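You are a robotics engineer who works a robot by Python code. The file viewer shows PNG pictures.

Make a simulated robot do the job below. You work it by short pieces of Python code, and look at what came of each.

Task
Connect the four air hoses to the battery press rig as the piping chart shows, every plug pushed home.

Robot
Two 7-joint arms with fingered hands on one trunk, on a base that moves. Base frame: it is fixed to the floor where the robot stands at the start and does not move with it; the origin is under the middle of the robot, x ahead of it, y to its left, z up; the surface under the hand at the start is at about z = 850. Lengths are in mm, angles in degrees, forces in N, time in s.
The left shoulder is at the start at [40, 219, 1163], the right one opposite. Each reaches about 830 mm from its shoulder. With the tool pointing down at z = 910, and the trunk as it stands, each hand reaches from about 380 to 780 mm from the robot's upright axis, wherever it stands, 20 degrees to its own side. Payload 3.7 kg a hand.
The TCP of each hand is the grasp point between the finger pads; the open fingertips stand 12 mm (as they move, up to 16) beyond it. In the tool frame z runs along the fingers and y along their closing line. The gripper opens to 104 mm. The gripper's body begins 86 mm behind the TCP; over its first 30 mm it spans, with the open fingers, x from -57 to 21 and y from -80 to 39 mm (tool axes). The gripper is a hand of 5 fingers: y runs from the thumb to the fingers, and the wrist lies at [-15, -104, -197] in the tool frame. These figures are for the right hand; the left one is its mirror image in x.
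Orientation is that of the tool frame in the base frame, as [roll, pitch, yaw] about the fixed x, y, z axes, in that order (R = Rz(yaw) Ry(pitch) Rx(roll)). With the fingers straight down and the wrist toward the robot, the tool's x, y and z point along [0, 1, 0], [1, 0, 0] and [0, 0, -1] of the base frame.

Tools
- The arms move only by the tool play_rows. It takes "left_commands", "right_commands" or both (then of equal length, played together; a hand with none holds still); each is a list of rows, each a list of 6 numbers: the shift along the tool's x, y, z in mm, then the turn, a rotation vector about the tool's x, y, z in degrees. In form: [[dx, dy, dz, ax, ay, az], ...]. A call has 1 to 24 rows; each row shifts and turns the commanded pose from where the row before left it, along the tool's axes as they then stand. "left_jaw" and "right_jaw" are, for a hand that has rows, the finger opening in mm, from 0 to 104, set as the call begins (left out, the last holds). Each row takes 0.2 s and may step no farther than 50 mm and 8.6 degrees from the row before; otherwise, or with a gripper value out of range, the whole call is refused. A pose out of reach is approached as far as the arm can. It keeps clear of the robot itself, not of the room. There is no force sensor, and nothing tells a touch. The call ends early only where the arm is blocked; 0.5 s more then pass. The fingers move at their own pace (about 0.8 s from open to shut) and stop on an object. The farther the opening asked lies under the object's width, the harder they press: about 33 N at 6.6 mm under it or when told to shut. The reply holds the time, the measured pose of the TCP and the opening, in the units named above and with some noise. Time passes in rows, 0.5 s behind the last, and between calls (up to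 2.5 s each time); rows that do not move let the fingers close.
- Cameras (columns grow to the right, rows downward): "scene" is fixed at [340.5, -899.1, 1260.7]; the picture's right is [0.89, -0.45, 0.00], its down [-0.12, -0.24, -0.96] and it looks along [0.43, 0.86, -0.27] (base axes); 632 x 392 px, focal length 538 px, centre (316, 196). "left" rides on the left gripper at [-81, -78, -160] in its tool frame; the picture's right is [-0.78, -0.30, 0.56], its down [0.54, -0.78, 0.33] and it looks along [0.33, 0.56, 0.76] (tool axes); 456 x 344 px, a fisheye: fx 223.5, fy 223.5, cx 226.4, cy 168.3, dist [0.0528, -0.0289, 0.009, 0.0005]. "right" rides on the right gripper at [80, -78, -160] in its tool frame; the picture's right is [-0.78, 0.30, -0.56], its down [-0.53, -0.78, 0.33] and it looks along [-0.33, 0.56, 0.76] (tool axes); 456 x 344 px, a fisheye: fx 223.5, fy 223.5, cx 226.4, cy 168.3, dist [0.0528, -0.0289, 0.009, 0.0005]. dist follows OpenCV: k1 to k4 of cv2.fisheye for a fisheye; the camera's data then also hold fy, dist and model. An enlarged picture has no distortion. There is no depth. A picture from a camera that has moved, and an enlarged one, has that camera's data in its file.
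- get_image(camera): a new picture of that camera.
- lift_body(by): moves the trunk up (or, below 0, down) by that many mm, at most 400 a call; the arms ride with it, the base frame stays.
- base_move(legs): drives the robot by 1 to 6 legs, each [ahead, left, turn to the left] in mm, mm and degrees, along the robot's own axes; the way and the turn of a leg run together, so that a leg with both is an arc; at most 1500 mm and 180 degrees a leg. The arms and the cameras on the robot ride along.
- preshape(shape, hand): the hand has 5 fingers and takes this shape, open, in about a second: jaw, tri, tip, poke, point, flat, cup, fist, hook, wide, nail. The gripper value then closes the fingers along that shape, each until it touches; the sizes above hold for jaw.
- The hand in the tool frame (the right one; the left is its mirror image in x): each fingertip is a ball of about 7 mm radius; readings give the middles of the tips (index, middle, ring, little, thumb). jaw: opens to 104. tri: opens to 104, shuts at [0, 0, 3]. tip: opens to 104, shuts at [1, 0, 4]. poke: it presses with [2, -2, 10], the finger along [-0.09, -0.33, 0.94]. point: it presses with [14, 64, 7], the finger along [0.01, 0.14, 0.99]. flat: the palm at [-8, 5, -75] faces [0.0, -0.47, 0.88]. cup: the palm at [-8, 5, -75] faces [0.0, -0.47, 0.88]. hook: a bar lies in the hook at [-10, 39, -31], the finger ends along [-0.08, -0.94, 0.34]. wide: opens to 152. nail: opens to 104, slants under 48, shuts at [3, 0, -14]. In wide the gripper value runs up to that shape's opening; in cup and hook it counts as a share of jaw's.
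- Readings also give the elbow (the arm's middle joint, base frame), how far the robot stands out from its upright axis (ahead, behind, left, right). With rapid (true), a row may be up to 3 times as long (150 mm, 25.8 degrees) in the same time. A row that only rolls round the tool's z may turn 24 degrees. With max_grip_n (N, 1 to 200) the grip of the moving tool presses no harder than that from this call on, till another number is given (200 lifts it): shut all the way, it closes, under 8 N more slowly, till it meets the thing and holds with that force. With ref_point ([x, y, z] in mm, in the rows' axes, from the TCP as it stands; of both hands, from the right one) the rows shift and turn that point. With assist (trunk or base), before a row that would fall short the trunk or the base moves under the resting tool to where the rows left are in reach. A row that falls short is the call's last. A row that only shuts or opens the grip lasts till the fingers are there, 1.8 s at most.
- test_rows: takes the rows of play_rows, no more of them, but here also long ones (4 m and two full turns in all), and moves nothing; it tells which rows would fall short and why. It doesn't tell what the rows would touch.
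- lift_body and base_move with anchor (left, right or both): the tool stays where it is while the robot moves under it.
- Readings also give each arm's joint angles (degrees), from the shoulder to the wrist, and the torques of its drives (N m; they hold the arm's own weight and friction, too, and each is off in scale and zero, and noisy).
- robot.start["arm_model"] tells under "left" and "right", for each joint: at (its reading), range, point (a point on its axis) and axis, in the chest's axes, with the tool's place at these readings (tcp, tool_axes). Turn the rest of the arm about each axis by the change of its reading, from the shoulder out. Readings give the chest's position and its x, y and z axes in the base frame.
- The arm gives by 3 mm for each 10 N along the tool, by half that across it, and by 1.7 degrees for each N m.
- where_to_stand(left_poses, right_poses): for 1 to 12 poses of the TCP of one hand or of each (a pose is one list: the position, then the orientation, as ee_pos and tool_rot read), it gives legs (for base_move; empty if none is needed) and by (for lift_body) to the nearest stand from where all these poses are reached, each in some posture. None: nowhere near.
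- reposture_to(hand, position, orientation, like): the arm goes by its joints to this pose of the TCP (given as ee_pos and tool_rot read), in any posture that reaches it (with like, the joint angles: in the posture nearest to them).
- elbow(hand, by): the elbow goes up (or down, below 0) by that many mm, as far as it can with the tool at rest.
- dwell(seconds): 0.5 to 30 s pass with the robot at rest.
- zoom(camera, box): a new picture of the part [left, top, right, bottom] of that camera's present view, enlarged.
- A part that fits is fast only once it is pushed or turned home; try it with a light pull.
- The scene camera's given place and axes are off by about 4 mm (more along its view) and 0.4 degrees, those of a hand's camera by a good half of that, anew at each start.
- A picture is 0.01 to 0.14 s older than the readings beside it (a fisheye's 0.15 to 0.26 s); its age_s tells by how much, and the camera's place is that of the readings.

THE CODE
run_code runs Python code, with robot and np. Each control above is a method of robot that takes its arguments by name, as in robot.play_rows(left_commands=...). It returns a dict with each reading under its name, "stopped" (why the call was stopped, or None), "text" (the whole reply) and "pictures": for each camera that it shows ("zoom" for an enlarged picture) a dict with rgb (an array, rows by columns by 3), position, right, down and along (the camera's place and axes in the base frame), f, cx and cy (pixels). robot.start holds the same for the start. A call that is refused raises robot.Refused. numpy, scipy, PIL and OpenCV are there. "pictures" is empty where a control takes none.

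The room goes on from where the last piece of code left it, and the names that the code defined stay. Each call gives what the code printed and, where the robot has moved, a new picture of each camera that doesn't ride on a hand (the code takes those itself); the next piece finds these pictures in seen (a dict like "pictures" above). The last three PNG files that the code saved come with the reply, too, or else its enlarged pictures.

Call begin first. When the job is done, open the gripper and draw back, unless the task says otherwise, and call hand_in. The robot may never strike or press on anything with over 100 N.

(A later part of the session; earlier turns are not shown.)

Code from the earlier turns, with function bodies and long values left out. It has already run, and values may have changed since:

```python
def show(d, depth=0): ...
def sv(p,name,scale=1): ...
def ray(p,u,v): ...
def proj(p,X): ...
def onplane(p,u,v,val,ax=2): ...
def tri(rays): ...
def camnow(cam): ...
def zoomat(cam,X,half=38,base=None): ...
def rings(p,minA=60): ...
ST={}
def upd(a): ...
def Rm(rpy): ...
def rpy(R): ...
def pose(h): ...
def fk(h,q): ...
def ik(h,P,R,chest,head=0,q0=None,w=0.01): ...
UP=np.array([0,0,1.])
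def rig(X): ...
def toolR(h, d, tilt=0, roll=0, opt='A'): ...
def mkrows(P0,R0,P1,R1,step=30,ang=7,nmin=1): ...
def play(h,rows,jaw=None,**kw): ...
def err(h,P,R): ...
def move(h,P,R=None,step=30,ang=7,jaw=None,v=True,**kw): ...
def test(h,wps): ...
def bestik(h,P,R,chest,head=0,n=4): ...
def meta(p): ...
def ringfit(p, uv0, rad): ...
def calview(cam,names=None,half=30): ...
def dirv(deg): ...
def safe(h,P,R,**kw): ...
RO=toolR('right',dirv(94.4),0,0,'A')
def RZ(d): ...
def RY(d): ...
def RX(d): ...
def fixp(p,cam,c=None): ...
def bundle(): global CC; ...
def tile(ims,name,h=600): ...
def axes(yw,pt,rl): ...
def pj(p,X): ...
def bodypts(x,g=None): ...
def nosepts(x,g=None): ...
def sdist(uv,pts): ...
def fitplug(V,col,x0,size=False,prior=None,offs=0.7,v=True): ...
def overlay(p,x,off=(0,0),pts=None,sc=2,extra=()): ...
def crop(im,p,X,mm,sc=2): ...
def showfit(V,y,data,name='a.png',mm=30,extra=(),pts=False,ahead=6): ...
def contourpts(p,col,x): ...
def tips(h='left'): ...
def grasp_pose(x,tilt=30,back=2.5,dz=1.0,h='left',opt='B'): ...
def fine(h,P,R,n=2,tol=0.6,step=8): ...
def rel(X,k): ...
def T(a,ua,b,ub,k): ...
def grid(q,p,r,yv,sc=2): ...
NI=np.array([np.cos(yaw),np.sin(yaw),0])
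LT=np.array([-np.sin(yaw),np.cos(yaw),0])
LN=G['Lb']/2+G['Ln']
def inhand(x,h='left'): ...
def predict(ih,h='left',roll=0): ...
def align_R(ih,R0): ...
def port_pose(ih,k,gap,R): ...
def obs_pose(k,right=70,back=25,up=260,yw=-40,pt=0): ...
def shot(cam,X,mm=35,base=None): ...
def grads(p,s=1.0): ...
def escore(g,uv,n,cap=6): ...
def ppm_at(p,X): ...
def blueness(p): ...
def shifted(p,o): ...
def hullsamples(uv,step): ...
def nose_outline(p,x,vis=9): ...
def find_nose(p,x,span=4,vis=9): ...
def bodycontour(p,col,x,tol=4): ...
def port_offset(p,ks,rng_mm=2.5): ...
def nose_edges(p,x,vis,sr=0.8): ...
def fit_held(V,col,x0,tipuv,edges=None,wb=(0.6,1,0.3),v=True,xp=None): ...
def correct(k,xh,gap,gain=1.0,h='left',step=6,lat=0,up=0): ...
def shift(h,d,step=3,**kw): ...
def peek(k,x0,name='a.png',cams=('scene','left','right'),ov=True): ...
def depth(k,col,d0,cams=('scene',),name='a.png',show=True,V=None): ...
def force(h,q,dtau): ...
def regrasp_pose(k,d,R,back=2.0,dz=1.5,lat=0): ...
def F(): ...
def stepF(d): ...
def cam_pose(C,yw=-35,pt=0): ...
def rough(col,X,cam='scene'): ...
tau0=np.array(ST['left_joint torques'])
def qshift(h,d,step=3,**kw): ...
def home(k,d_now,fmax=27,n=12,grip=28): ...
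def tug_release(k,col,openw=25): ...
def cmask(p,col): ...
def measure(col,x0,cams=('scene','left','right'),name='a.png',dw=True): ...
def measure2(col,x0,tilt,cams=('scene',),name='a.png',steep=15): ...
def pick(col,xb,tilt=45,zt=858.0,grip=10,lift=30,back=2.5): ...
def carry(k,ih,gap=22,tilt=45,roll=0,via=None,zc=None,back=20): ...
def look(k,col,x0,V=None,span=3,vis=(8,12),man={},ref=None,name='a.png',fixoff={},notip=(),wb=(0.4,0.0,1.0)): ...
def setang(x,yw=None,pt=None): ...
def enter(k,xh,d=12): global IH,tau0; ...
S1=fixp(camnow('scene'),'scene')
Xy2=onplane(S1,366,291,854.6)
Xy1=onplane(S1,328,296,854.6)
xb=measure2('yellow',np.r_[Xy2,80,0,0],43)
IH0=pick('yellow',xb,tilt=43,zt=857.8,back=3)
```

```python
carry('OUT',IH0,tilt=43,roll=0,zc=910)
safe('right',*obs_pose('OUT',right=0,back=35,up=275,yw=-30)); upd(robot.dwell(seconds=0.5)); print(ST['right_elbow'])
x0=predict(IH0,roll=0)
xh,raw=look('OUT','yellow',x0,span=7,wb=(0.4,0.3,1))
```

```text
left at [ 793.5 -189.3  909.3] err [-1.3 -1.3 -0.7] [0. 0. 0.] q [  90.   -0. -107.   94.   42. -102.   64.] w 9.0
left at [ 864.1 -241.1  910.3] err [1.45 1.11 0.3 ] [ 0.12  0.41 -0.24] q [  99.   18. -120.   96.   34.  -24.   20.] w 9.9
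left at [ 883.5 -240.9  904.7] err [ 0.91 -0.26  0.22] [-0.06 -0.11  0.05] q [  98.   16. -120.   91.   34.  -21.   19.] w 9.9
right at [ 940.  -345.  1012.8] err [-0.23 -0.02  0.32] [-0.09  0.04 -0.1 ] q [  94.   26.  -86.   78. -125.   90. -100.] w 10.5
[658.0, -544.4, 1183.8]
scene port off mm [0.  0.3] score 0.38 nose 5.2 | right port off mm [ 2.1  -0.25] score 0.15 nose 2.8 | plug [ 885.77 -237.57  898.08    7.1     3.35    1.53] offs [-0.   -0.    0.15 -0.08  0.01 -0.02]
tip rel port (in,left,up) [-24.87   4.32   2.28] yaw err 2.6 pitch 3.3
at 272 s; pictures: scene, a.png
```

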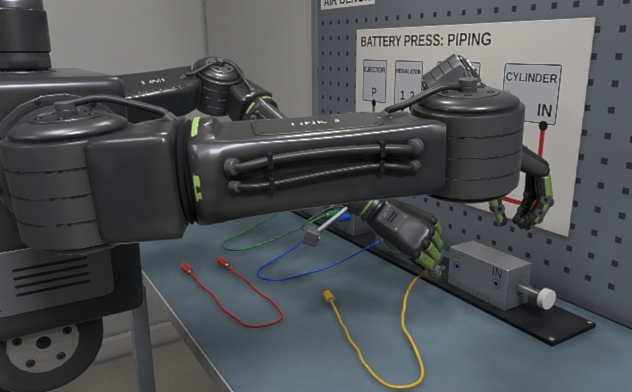

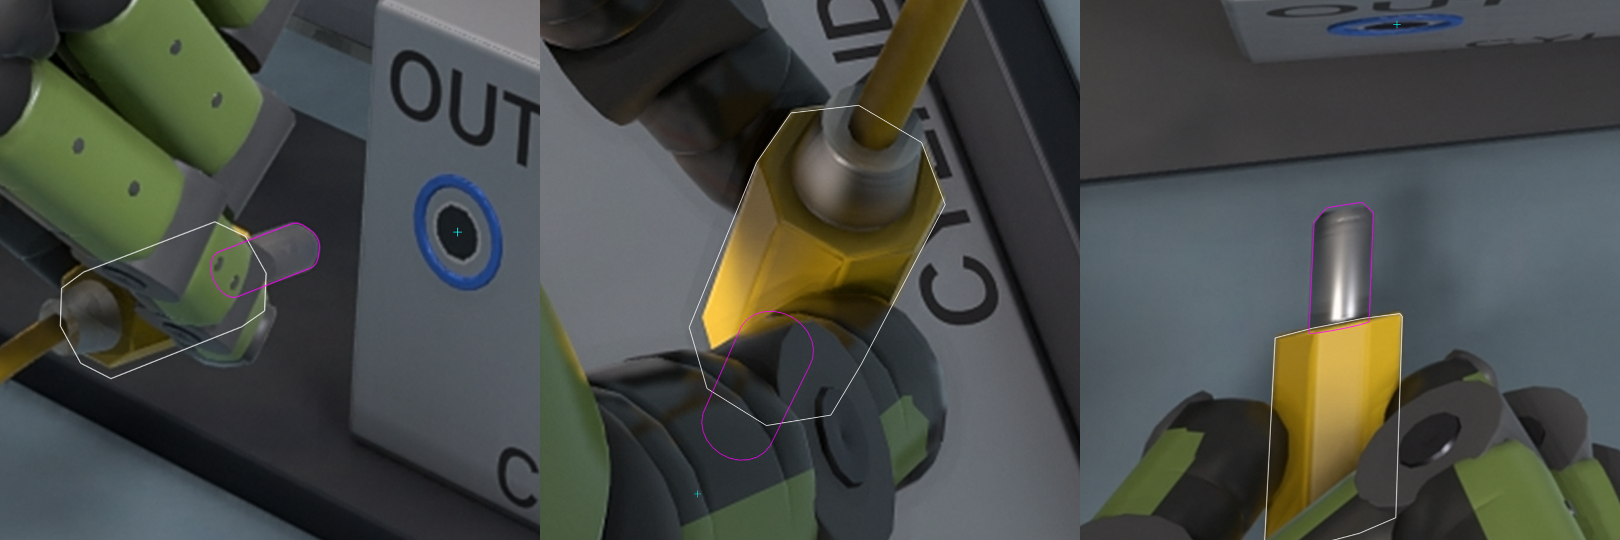

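```python
IH=correct('OUT',setang(xh,pt=1),5.5,gain=0.7); upd(robot.dwell(seconds=0.5))
xh,raw=look('OUT','yellow',predict(IH,roll=xh[5]),wb=(0.4,0.3,1))
```

```text
left at [ 902.3 -241.3  904.5] err [-0.73  0.91  1.7 ] [0.08 0.1  0.29] q [ 100.   13. -125.   85.   41.  -14.   16.] w 9.9
scene port off mm [0.2  0.35] score 0.29 nose 1.5 | right port off mm [ 2.2 -0.2] score 0.14 nose 3.9 | plug [ 906.07 -239.29  898.31    6.31   -0.75   -1.02] offs [-0.   -0.    1.91 -0.51  0.   -0.01]
tip rel port (in,left,up) [-4.72  0.62  0.45] yaw err 1.8 pitch -0.7
at 274 s; pictures: scene, a.png
```

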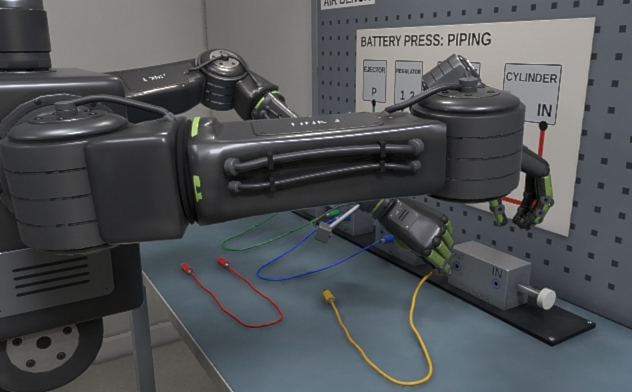

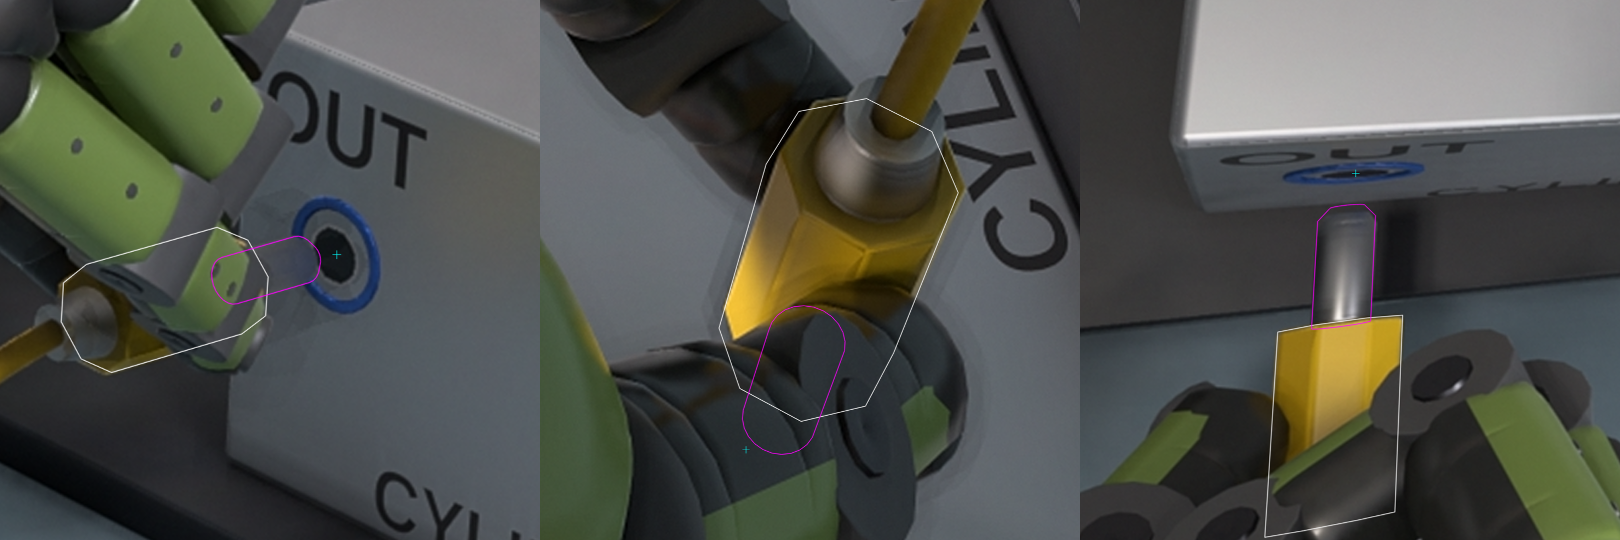

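```python
def enter(k,xh,d=None):
    global tau0,IH
    IH=inhand(xh); e=rel(xh[:3]+axes(*xh[3:6])[0]*LN,k)
    if d is None: d=-e[0]+8.5
    shift('left',NI*2.5-LT*e[1]*0.8-UP*e[2]*0.7,step=3); tau0=np.array(ST['left_joint torques'])
    shift('left',NI*(d-2.5),step=3); print(F(),np.round(ST['left_joint angles']))
    upd(robot.dwell(seconds=0.5))
    return peek(k,predict(IH,roll=xh[5]))
raw=enter('OUT',xh)
```

```text
moved (in,left,up) [ 3.17 -0.55 -2.6 ] w 9.9 tips [-1.2, 12.0, 4.2] [-0.4, -12.4, 1.6]
moved (in,left,up) [ 8.21 -0.24  1.3 ] w 9.3 tips [-2.0, 10.7, 3.6] [-1.8, -13.0, 1.9]
[ 4.45 -0.4  -0.5 ] [ 101.   11. -128.   81.   43.  -10.   16.]
pred tip [ 7.05 -0.36 -0.75]
at 276 s; pictures: scene, a.png
```

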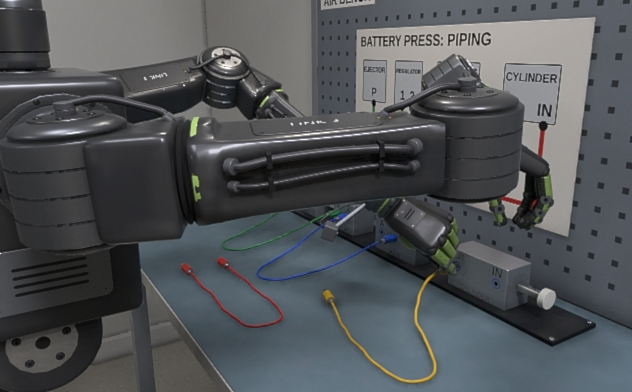

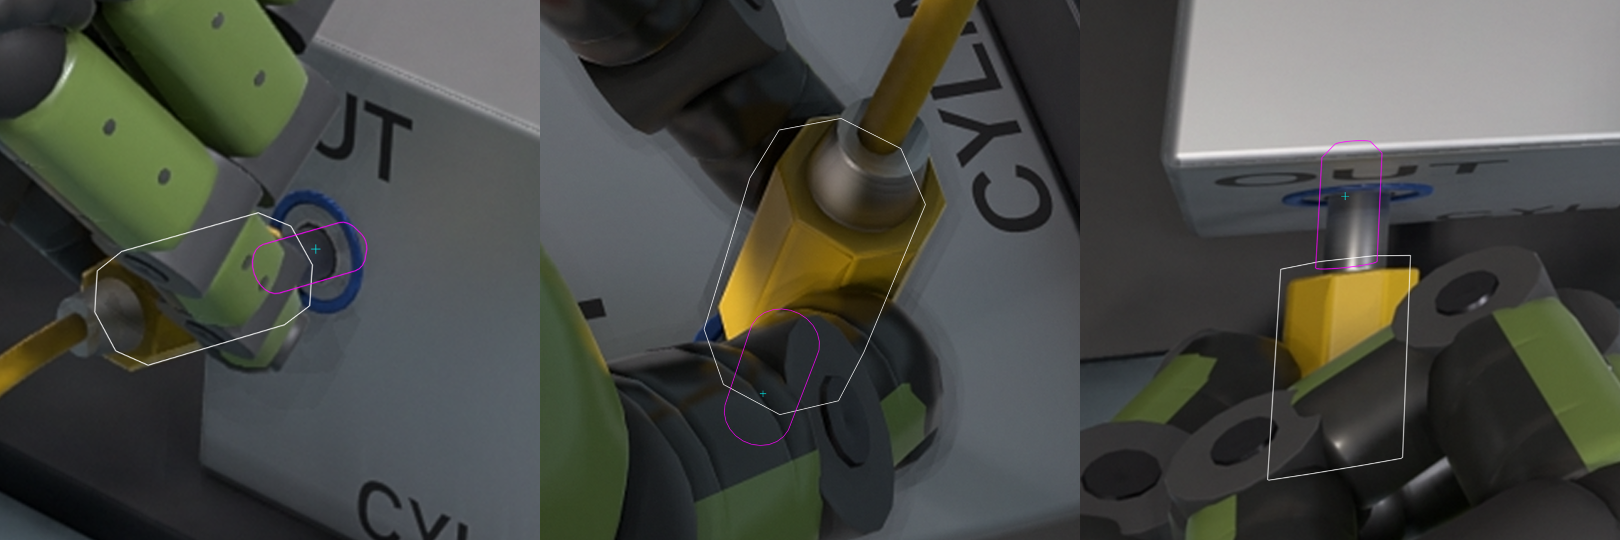

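```python
raw=home('OUT',6.2,fmax=30)
```

```text
start -24.925045658374085 [ 5.07  0.04 -0.6 ]
  F [ 5.2   0.3  -0.33] tips [-22.48  -2.83   1.32] adv 2.4
  F [10.53 -1.85 -2.15] tips [-21.42  -2.12   1.42] adv 3.5
  F [14.8  -2.82 -1.89] tips [-19.76  -1.89   2.61] adv 5.2
  F [19.01 -3.22 -1.24] tips [-18.99  -2.17   4.7 ] adv 5.9
  F [19.17 -0.9  -1.81] tips [-14.56  -2.46   2.02] adv 10.4
  F [21.64 -1.8  -1.5 ] tips [-11.76  -2.58   1.72] adv 13.2
pred tip [16. -0.  0.]
at 282 s; pictures: scene, a.png
```

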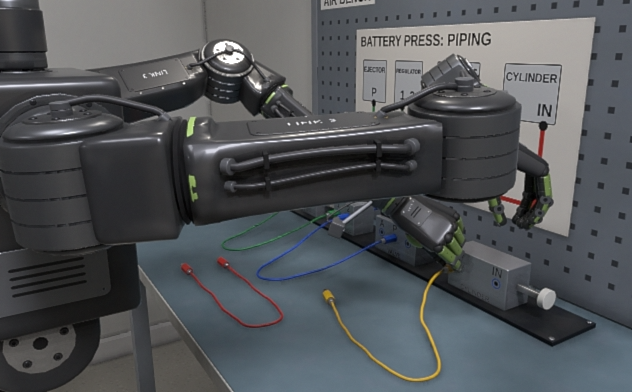

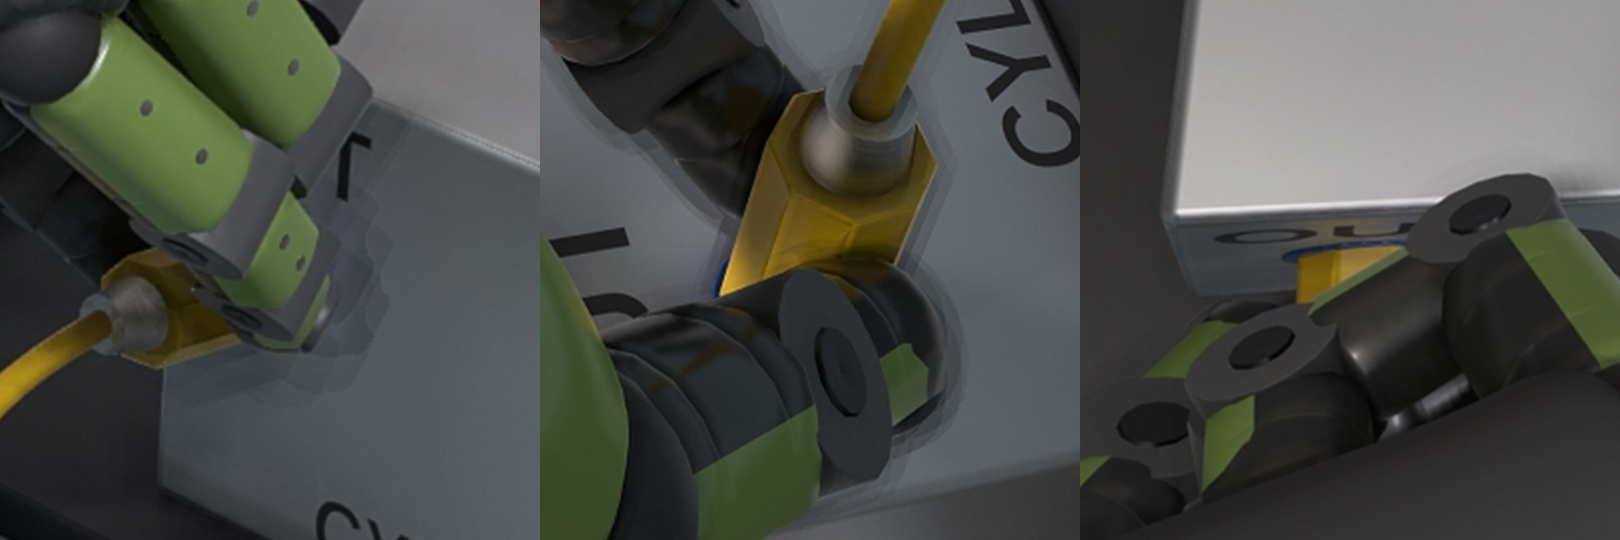

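```python
tug_release('OUT','yellow')
```

```text
pull [-10.77   2.02   4.91] tips moved -3.3
at 290 s; pictures: scene, a.png
```

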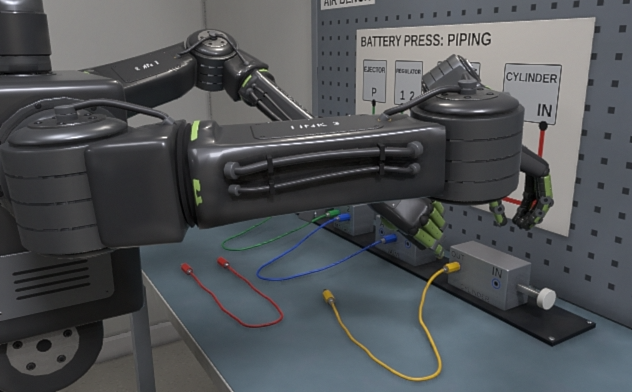

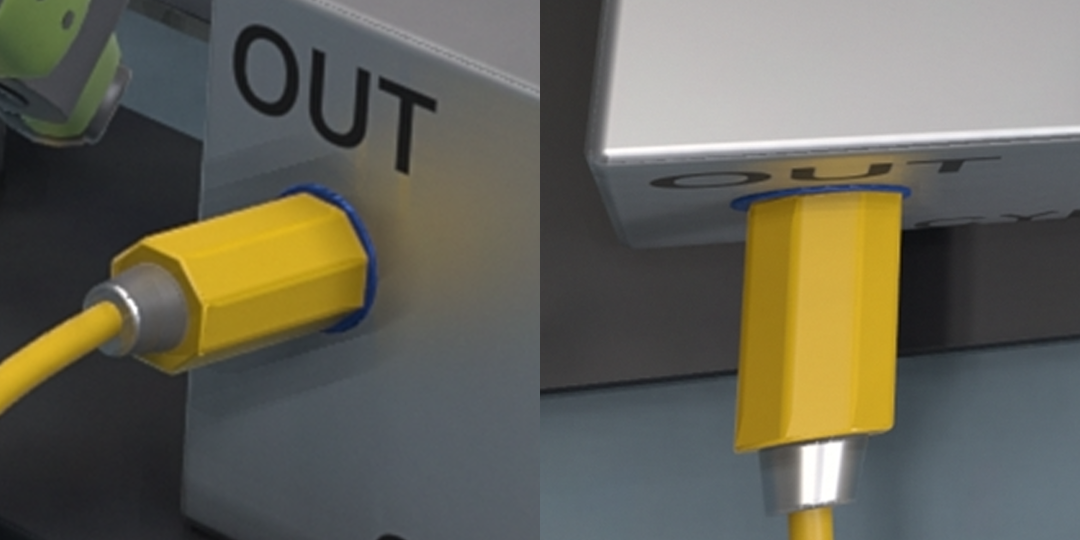

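```python
p,r=pose('left'); safe('left',p+[-50,20,20],toolR('left',dirv(30),35,0,'B'))
xb=measure2('yellow',[729,-169,854.6,77,0,0],42); print(ST['left_elbow'])
```

```text
left at [ 822.9 -225.1  964.6] err [0.1 1.  0.6] [-0.07 -0.04 -0.26] q [ 110.   15. -117.  106.   47.  -50.   41.] w 25.9
left at [ 710.6 -139.3  932.8] err [ 0.34 -0.28 -1.8 ] [ 0.19 -0.04  0.1 ] q [ 105.   24. -111.  127.   53.  -82.   88.] w 26.4
left at [ 725.2 -184.8  910.7] err [-0.43 -1.18  1.1 ] [0.21 0.03 0.27] q [ 102.   -4. -117.  108.   57. -101.   83.] w 26.4
plug [ 729.72 -166.17  853.82   76.39    0.02    5.89] offs [ 1.68 -0.33 -0.32 -0.59  1.75  0.43] 
[638.4, -25.8, 1213.3]
at 296 s; pictures: scene, a.png
```

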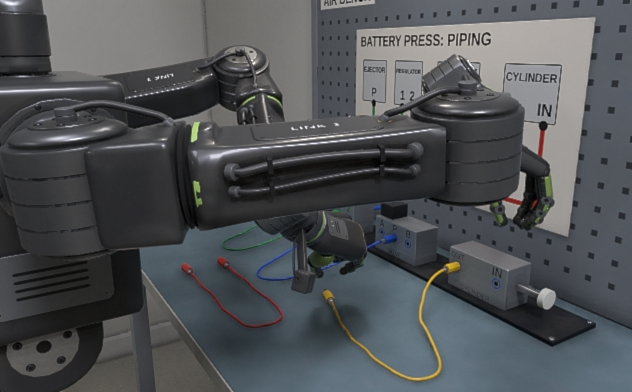

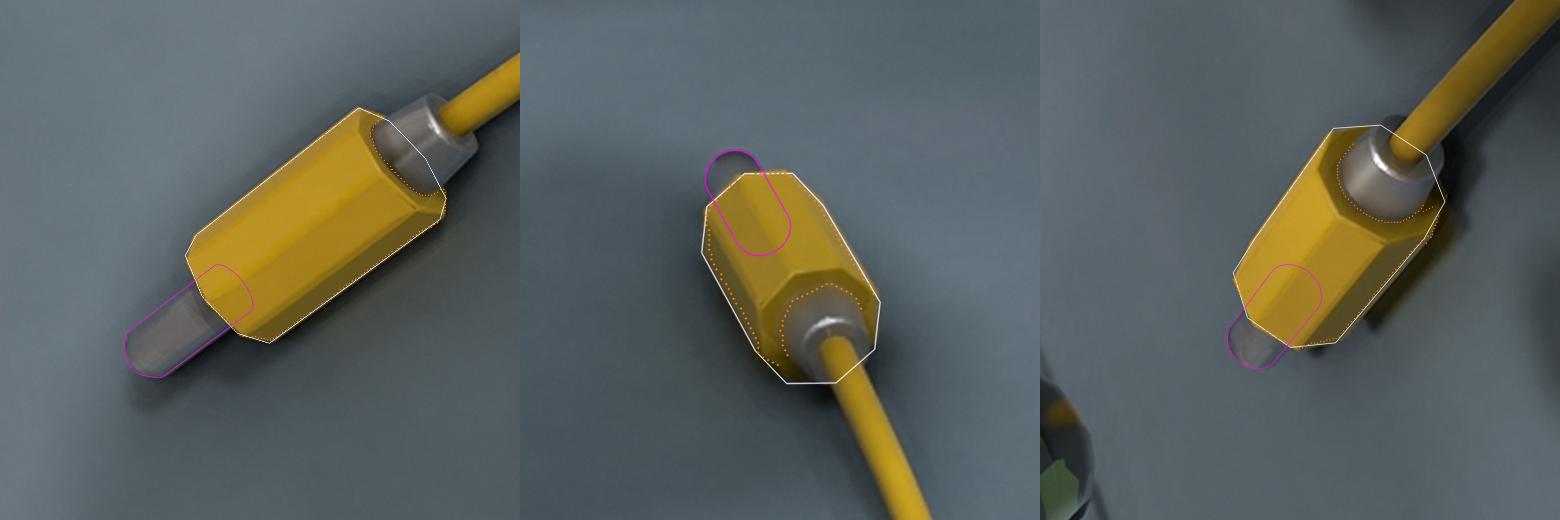

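```python
IH0=pick('yellow',xb,tilt=42,zt=857.3,back=3.5)
```

```text
left at [ 728.6 -173.   880.1] err [ 0.2  -1.35 -1.65] [-0.02 -0.07  0.24] q [  95.   -2. -118.  108.   49. -101.   83.] w 26.4
left at [ 728.1 -171.   860.2] err [-0.3   0.65  0.45] [-0.04  0.24 -0.29] q [  91.   -1. -118.  107.   45. -102.   82.] w 27.1
elbow [641.2, -5.9, 1154.8] tips [array([ 746.9 , -173.25,  857.38]), array([ 706.45, -163.11,  858.6 ])]
w 9.3 [-1.1, 11.1, 4.7] [-0.1, -13.3, 3.0] [ 728.7 -171.3  861.1]
left at [ 727.1 -173.3  890.3] err [-1.6 -2.  -0.8] [-0.01  0.39  0.03] q [  94.    0. -115.  108.   48. -104.   81.] w 8.7
w 8.7 [-1.3, 12.0, 5.4] [-0.1, -13.3, 3.0] pred [ 728.17 -168.27  883.19   76.42   -0.1     0.  ]
at 303 s; pictures: scene, a.png
```

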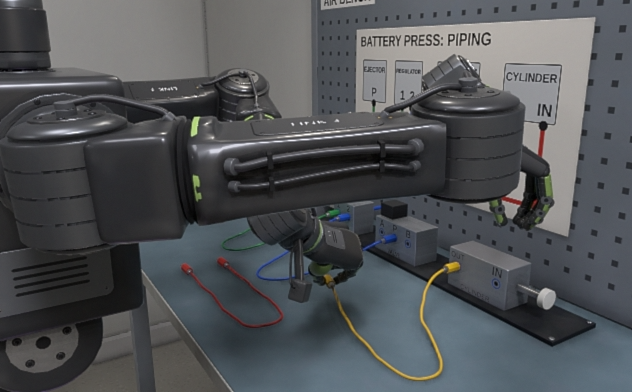

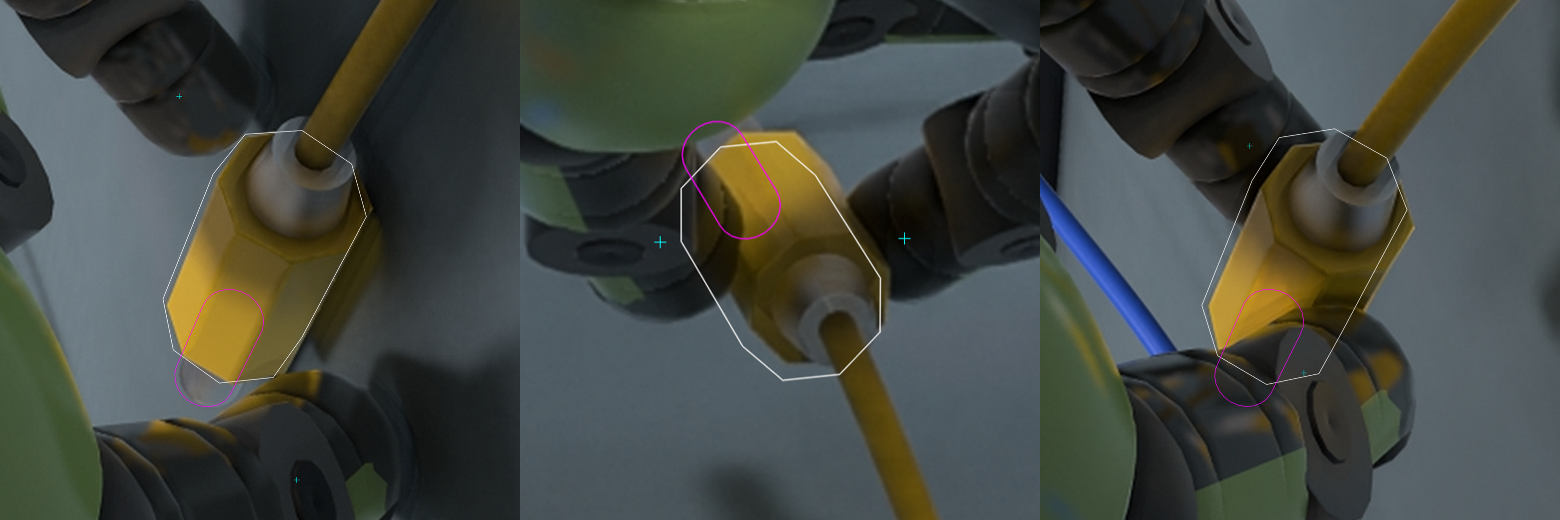

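```python
carry('vB',IH0,tilt=43,roll=12,zc=912,back=30)
safe('right',*obs_pose('vB',right=0,back=35,up=285,yw=-30)); upd(robot.dwell(seconds=0.5)); print(ST['right_elbow'])
x0=predict(IH0,roll=12)
xh,raw=look('vB','yellow',x0,span=7,wb=(0.4,0.3,1))
```

```text
left at [ 728.3 -171.5  912. ] err [1.1 1.9 0. ] [0. 0. 0.] q [  96.    1. -113.  110.   50. -105.   79.] w 6.8
left at [ 843.4 -117.1  911.9] err [-0.3   0.75 -0.1 ] [-0.19  0.05 -0.09] q [ 110.   29. -132.  106.   47.  -23.    4.] w 6.9
left at [ 873.8 -115.8  904.2] err [ 0.2  -0.31  0.46] [-0.   -0.37 -0.3 ] q [ 106.   28. -128.   98.   56.  -21.   -9.] w 8.8
right at [ 929.8 -218.4 1022.5] err [-0.31 -0.38  0.56] [-0.18  0.09 -0.1 ] q [  95.    6.  -87.   64. -124.   93.  -95.] w 10.5
[671.8, -435.0, 1190.1]
scene port off mm [0.15 0.2 ] score 0.36 nose 1.9 | right port off mm [ 2.5  -0.35] score 0.15 nose 2.8 | plug [ 876.73 -112.59  898.9     5.08    1.66   10.96] offs [ 0.   -0.    0.73 -0.37  0.03 -0.04]
tip rel port (in,left,up) [-23.9    1.25   2.79] yaw err 0.6 pitch 1.7
at 313 s; pictures: scene, a.png
```

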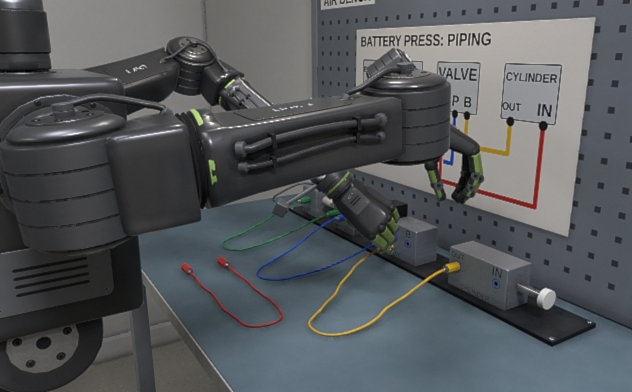

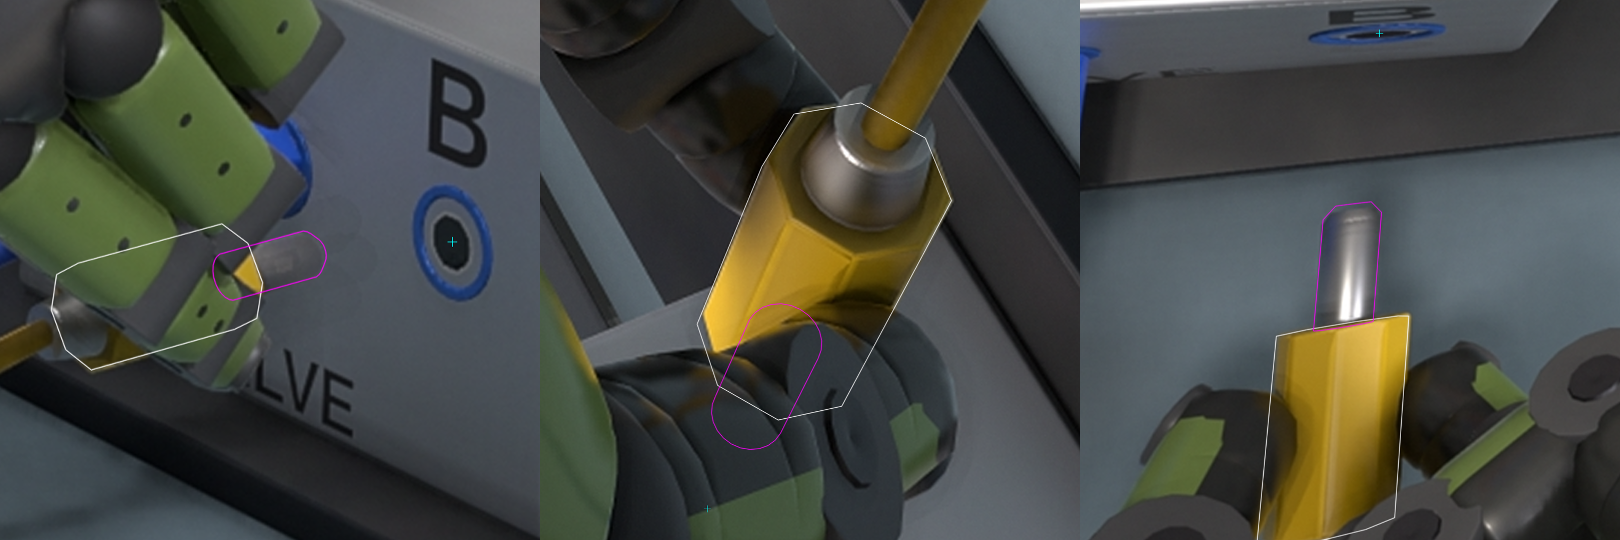

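```python
port_offset.__defaults__=(3.5,)
IH=correct('vB',xh,5.5,gain=0.6); upd(robot.dwell(seconds=0.5))
xh,raw=look('vB','yellow',predict(IH,roll=xh[5]),wb=(0.4,0.3,1))
```

```text
left at [ 891.  -117.1  901.1] err [-0.98 -1.4  -0.57] [0.08 0.41 0.22] q [ 103.   27. -125.   92.   68.  -22.  -22.] w 7.2
scene port off mm [0.25 0.25] score 0.28 nose 1.5 | right port off mm [ 2.6 -0.4] score 0.13 nose 3.7 | plug [ 894.02 -113.92  897.44    5.64   -2.94    5.79] offs [-0.    0.01  2.08 -0.54  0.01 -0.03]
tip rel port (in,left,up) [-6.8  -1.16 -0.97] yaw err 1.1 pitch -2.9
at 315 s; pictures: scene, a.png
```

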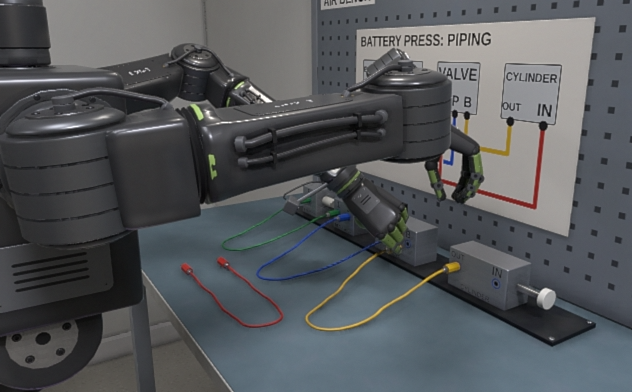

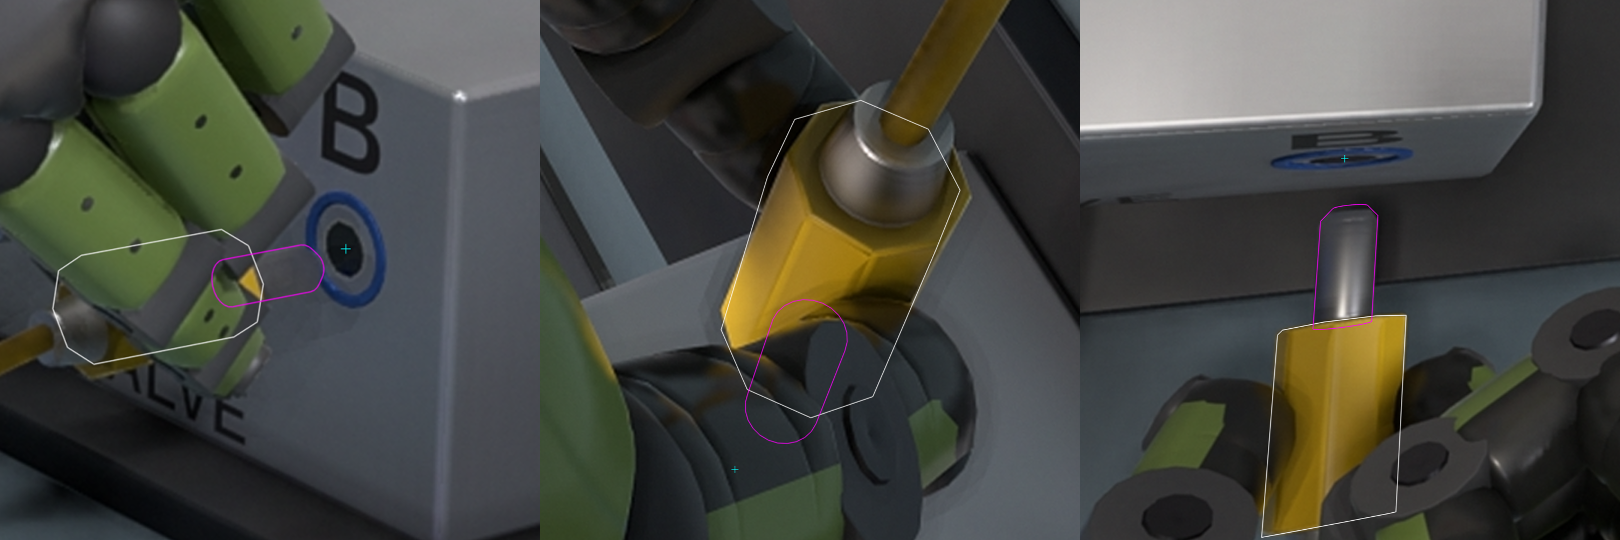

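```python
IH=correct('vB',setang(xh,0.5,0),3.5); upd(robot.dwell(seconds=0.5))
xh,raw=look('vB','yellow',predict(IH,roll=10),wb=(0.6,0.3,1))
```

```text
left at [ 892.4 -113.3  903.4] err [-1.54  2.31  1.53] [-0.08  0.01  0.04] q [ 103.   27. -126.   91.   72.  -20.  -26.] w 7.2
scene port off mm [0.3  0.25] score 0.25 nose 2.1 | right port off mm [ 2.45 -0.4 ] score 0.13 nose 3.3 | plug [ 897.34 -112.19  898.14    5.16   -0.55    8.23] offs [-0.01  0.01  1.1  -1.16  0.   -0.05]
tip rel port (in,left,up) [-3.31  0.07  0.92] yaw err 0.7 pitch -0.6
at 317 s; pictures: scene, a.png
```

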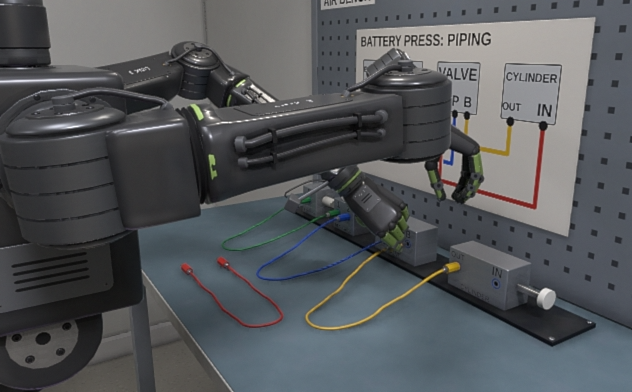

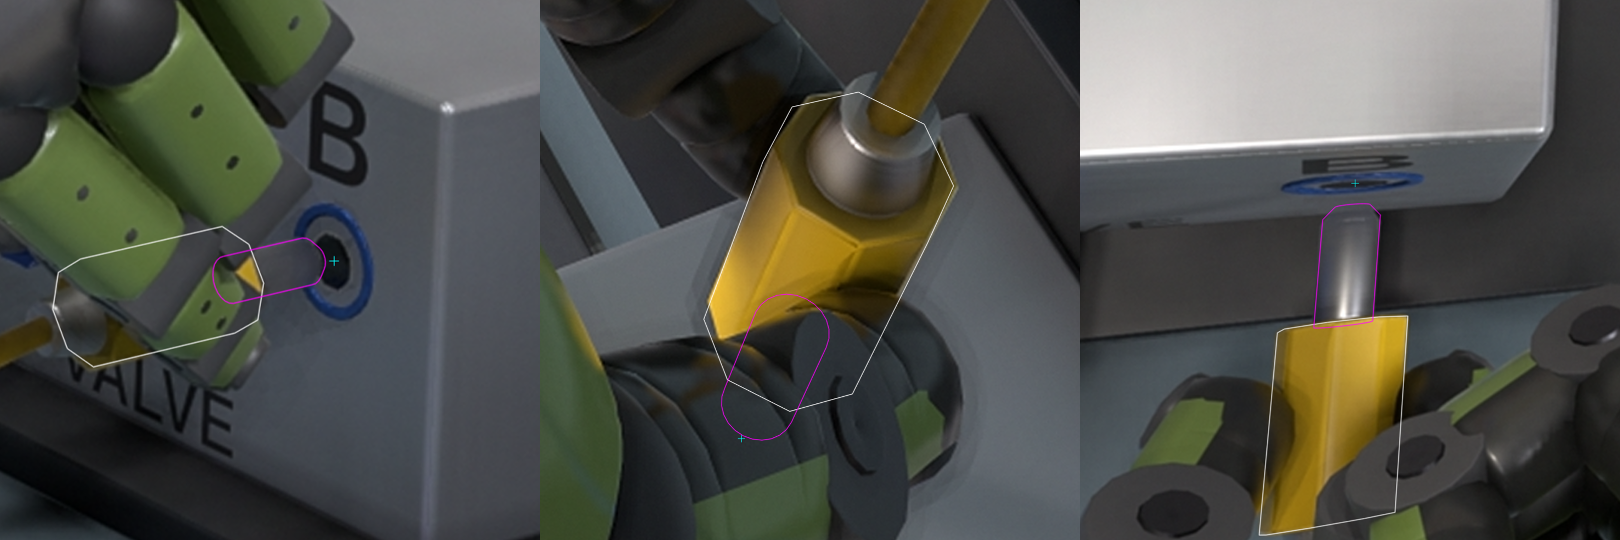

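```python
raw=enter('vB',xh)
```

```text
moved (in,left,up) [ 4.25 -0.84 -2.3 ] w 7.2 tips [-1.3, 12.0, 5.4] [0.0, -13.1, 3.6]
moved (in,left,up) [ 7.97 -1.93  1.1 ] w 8.2 tips [-1.3, 12.0, 5.4] [-0.9, -13.3, 3.0]
[ 4.1  -0.47 -0.8 ] [ 101.   27. -123.   88.   76.  -22.  -32.]
pred tip [ 8.92 -2.56  0.07]
at 319 s; pictures: scene, a.png
```

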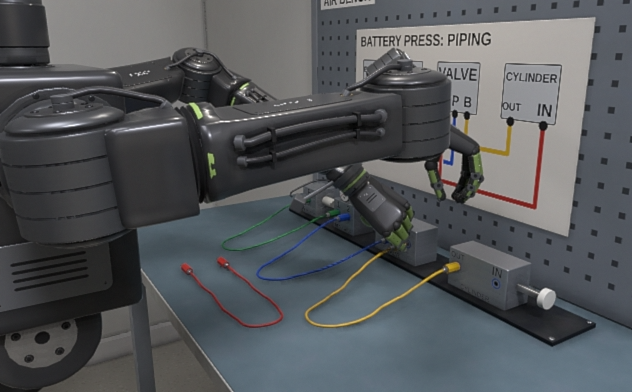

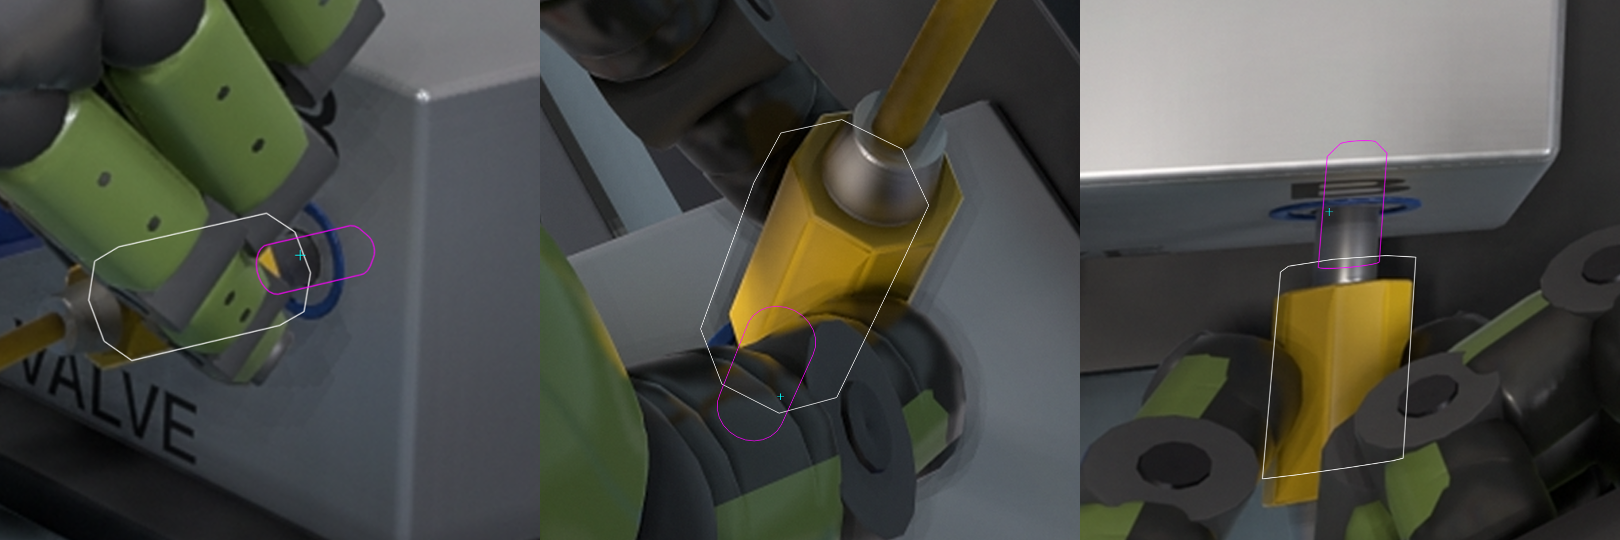

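```python
raw=home('vB',6.2,fmax=30)
```

```text
start -23.518889668551303 [ 3.96 -0.09 -0.4 ]
  F [3.41 0.36 0.9 ] tips [-19.53  -0.19   2.55] adv 4.0
  F [ 8.28 -1.44  0.01] tips [-18.59  -2.27   3.45] adv 4.9
  F [13.4  -1.37 -1.6 ] tips [-17.25  -2.17   2.25] adv 6.3
  F [17.27 -1.27 -1.56] tips [-16.15  -2.03   1.88] adv 7.4
  F [16.5  -0.62 -1.74] tips [-12.06  -1.72   2.5 ] adv 11.5
  F [20.58 -2.03 -1.13] tips [-11.97  -1.92   3.51] adv 11.5
pred tip [16.  0.  0.]
at 324 s; pictures: scene, a.png
```

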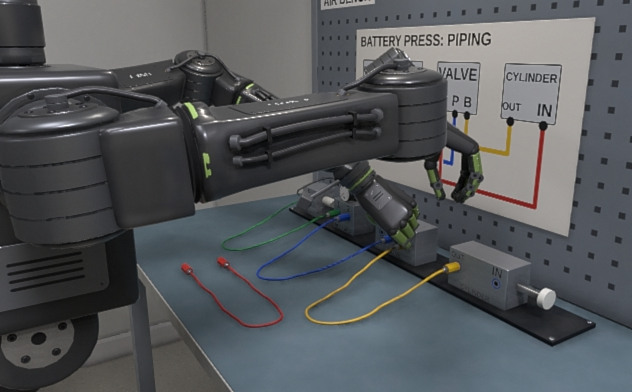

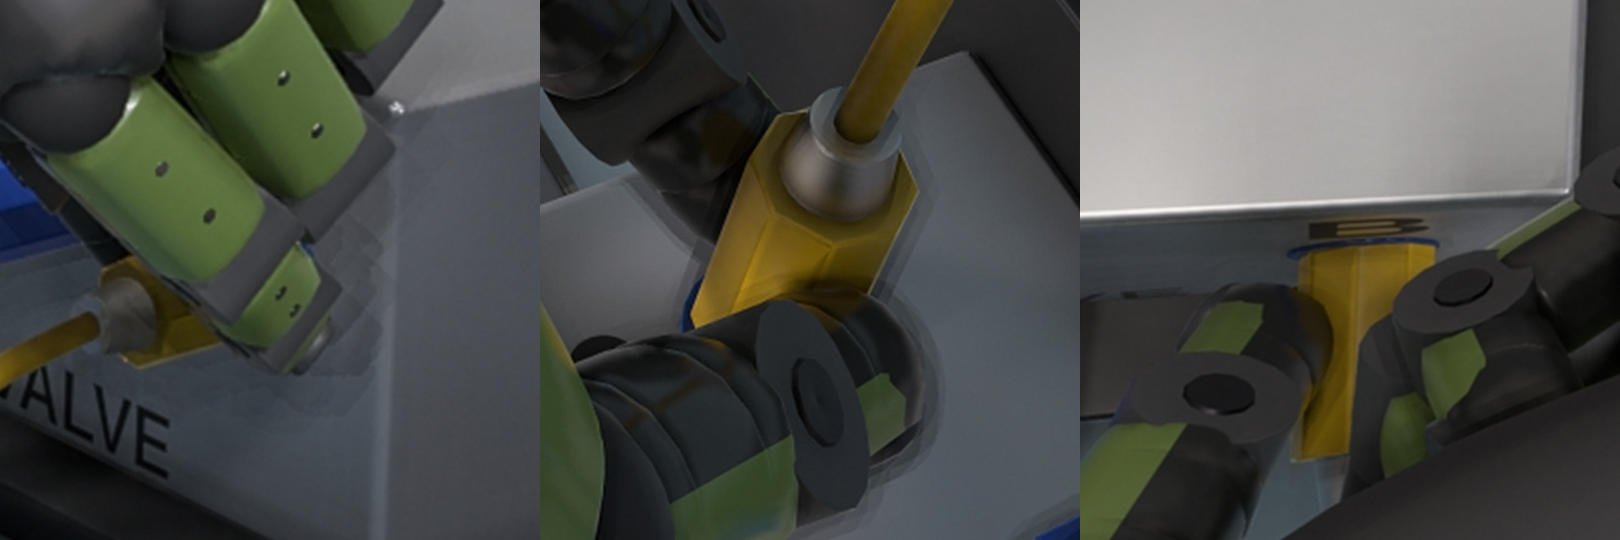

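```python
tug_release('vB','yellow',openw=23)
S1=fixp(camnow('scene'),'scene')
print([onplane(S1,*u,854.6).round() for u in ((186.5,268),(222,262),(250,327),(282,318))])
print('yellow loop',onplane(S1,307,315,850),'blue loop',onplane(S1,258,274,850))
```

```text
pull [-5.54  0.32  5.34] tips moved -0.4
[array([548.,  66., 855.]), array([617.,  64., 855.]), array([ 579., -199.,  855.]), array([ 632., -196.,  855.])]
yellow loop [ 674.73 -196.51  850.  ] blue loop [662.53 -12.03 850.  ]
at 332 s; pictures: scene, a.png
```

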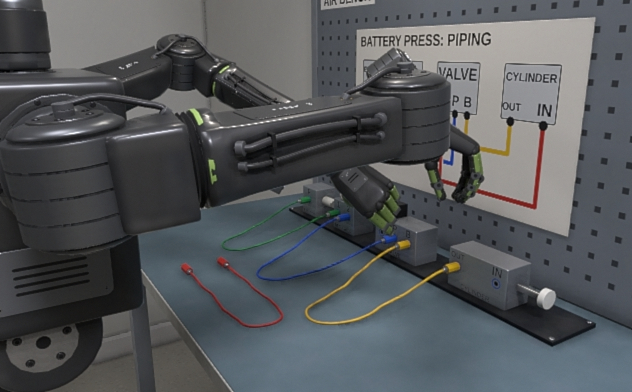

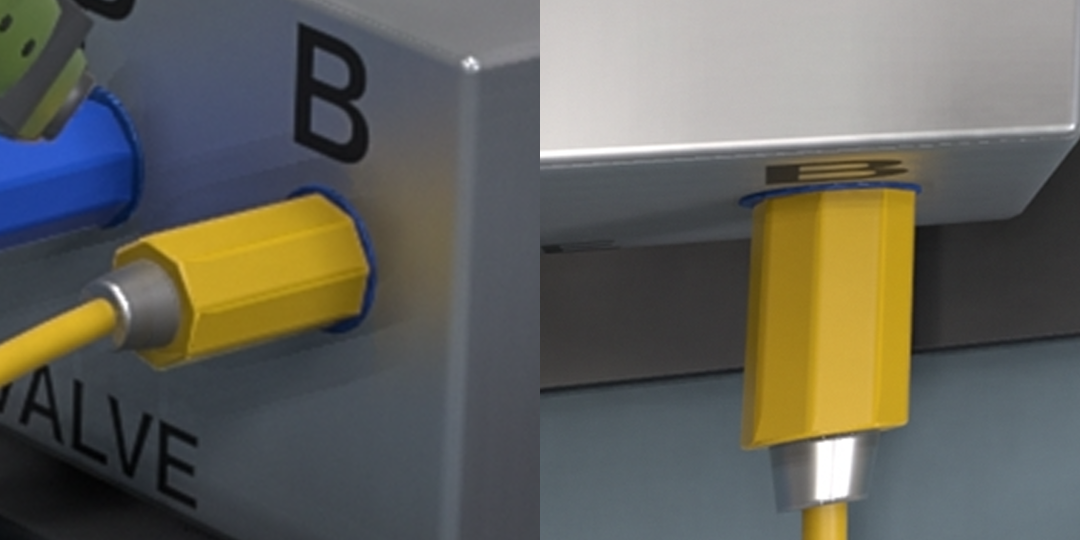

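```python
safe('left',[820,-60,1000],toolR('left',dirv(50),35,0,'B'))
safe('right',[900,-420,1080],RZ(-30)@RO)
a=upd(robot.base_move(legs=[[-130,-30,0]]))
print(ST['robot x, y, heading'],pose('left')[0],pose('right')[0],ST['right_elbow'],ST['stands out'])
for X,d in (([617,60,854.6],97),([547,62,854.6],97)):
    Pg,Rg=grasp_pose(np.r_[X,d,0,0],42)
    test('left',[(Pg+[0,0,60],Rg),(Pg,Rg)])
```

```text
left at [822.6 -59.6 998.4] err [ 2.6  0.4 -1.6] [ 0.08 -0.06 -0.2 ] q [ 106.   39. -108.  117.   47.  -65.   36.] w 23.1
right at [ 900.6 -423.  1079.9] err [ 0.6 -3.  -0.1] [ 0.05 -0.13  0.1 ] q [ 100.   40.  -83.   90. -119.   96. -105.] w 10.5
[181.2, -271.3, 4.1] [ 692.7 -101.3 1000.1] [ 772.2 -460.9 1080.3] [493.2, -654.6, 1208.7] [629.0, 344.0, 472.0, 478.0]
every row is in reach
left fingertips at the last pose, as now bent (base frame): [[637.0, 62.0, 855.0], [617.0, 31.0, 898.0], [614.0, 37.0, 916.0], [612.0, 41.0, 928.0], [598.0, 57.0, 856.0]]
every row is in reach
left fingertips at the last pose, as now bent (base frame): [[567.0, 64.0, 855.0], [547.0, 33.0, 898.0], [544.0, 40.0, 916.0], [542.0, 44.0, 928.0], [528.0, 59.0, 856.0]]
at 339 s; pictures: scene
```

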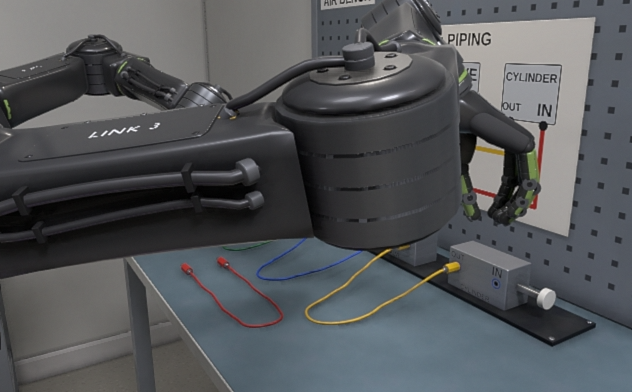

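```python
xb=measure2('red',[617,60,854.6,97,0,0],42,steep=18); print(ST['left_elbow'])
```

```text
left at [588.9  83.  934.5] err [-0.24  1.23 -0.1 ] [-0.33  0.25  0.09] q [ 100.   68. -109.  128.   46.  -79.   64.] w 25.8
left at [618.7  45.3 911.4] err [-0.13  0.19  1.8 ] [-0.18 -0.17 -0.03] q [  96.   42. -116.  119.   39. -100.   70.] w 25.8
plug [618.49  62.19 853.84  97.36   0.12   1.5 ] offs [2.25 0.77 0.64 0.88 1.29 1.74] 
[427.6, 168.3, 1178.5]
at 344 s; pictures: scene, a.png
```

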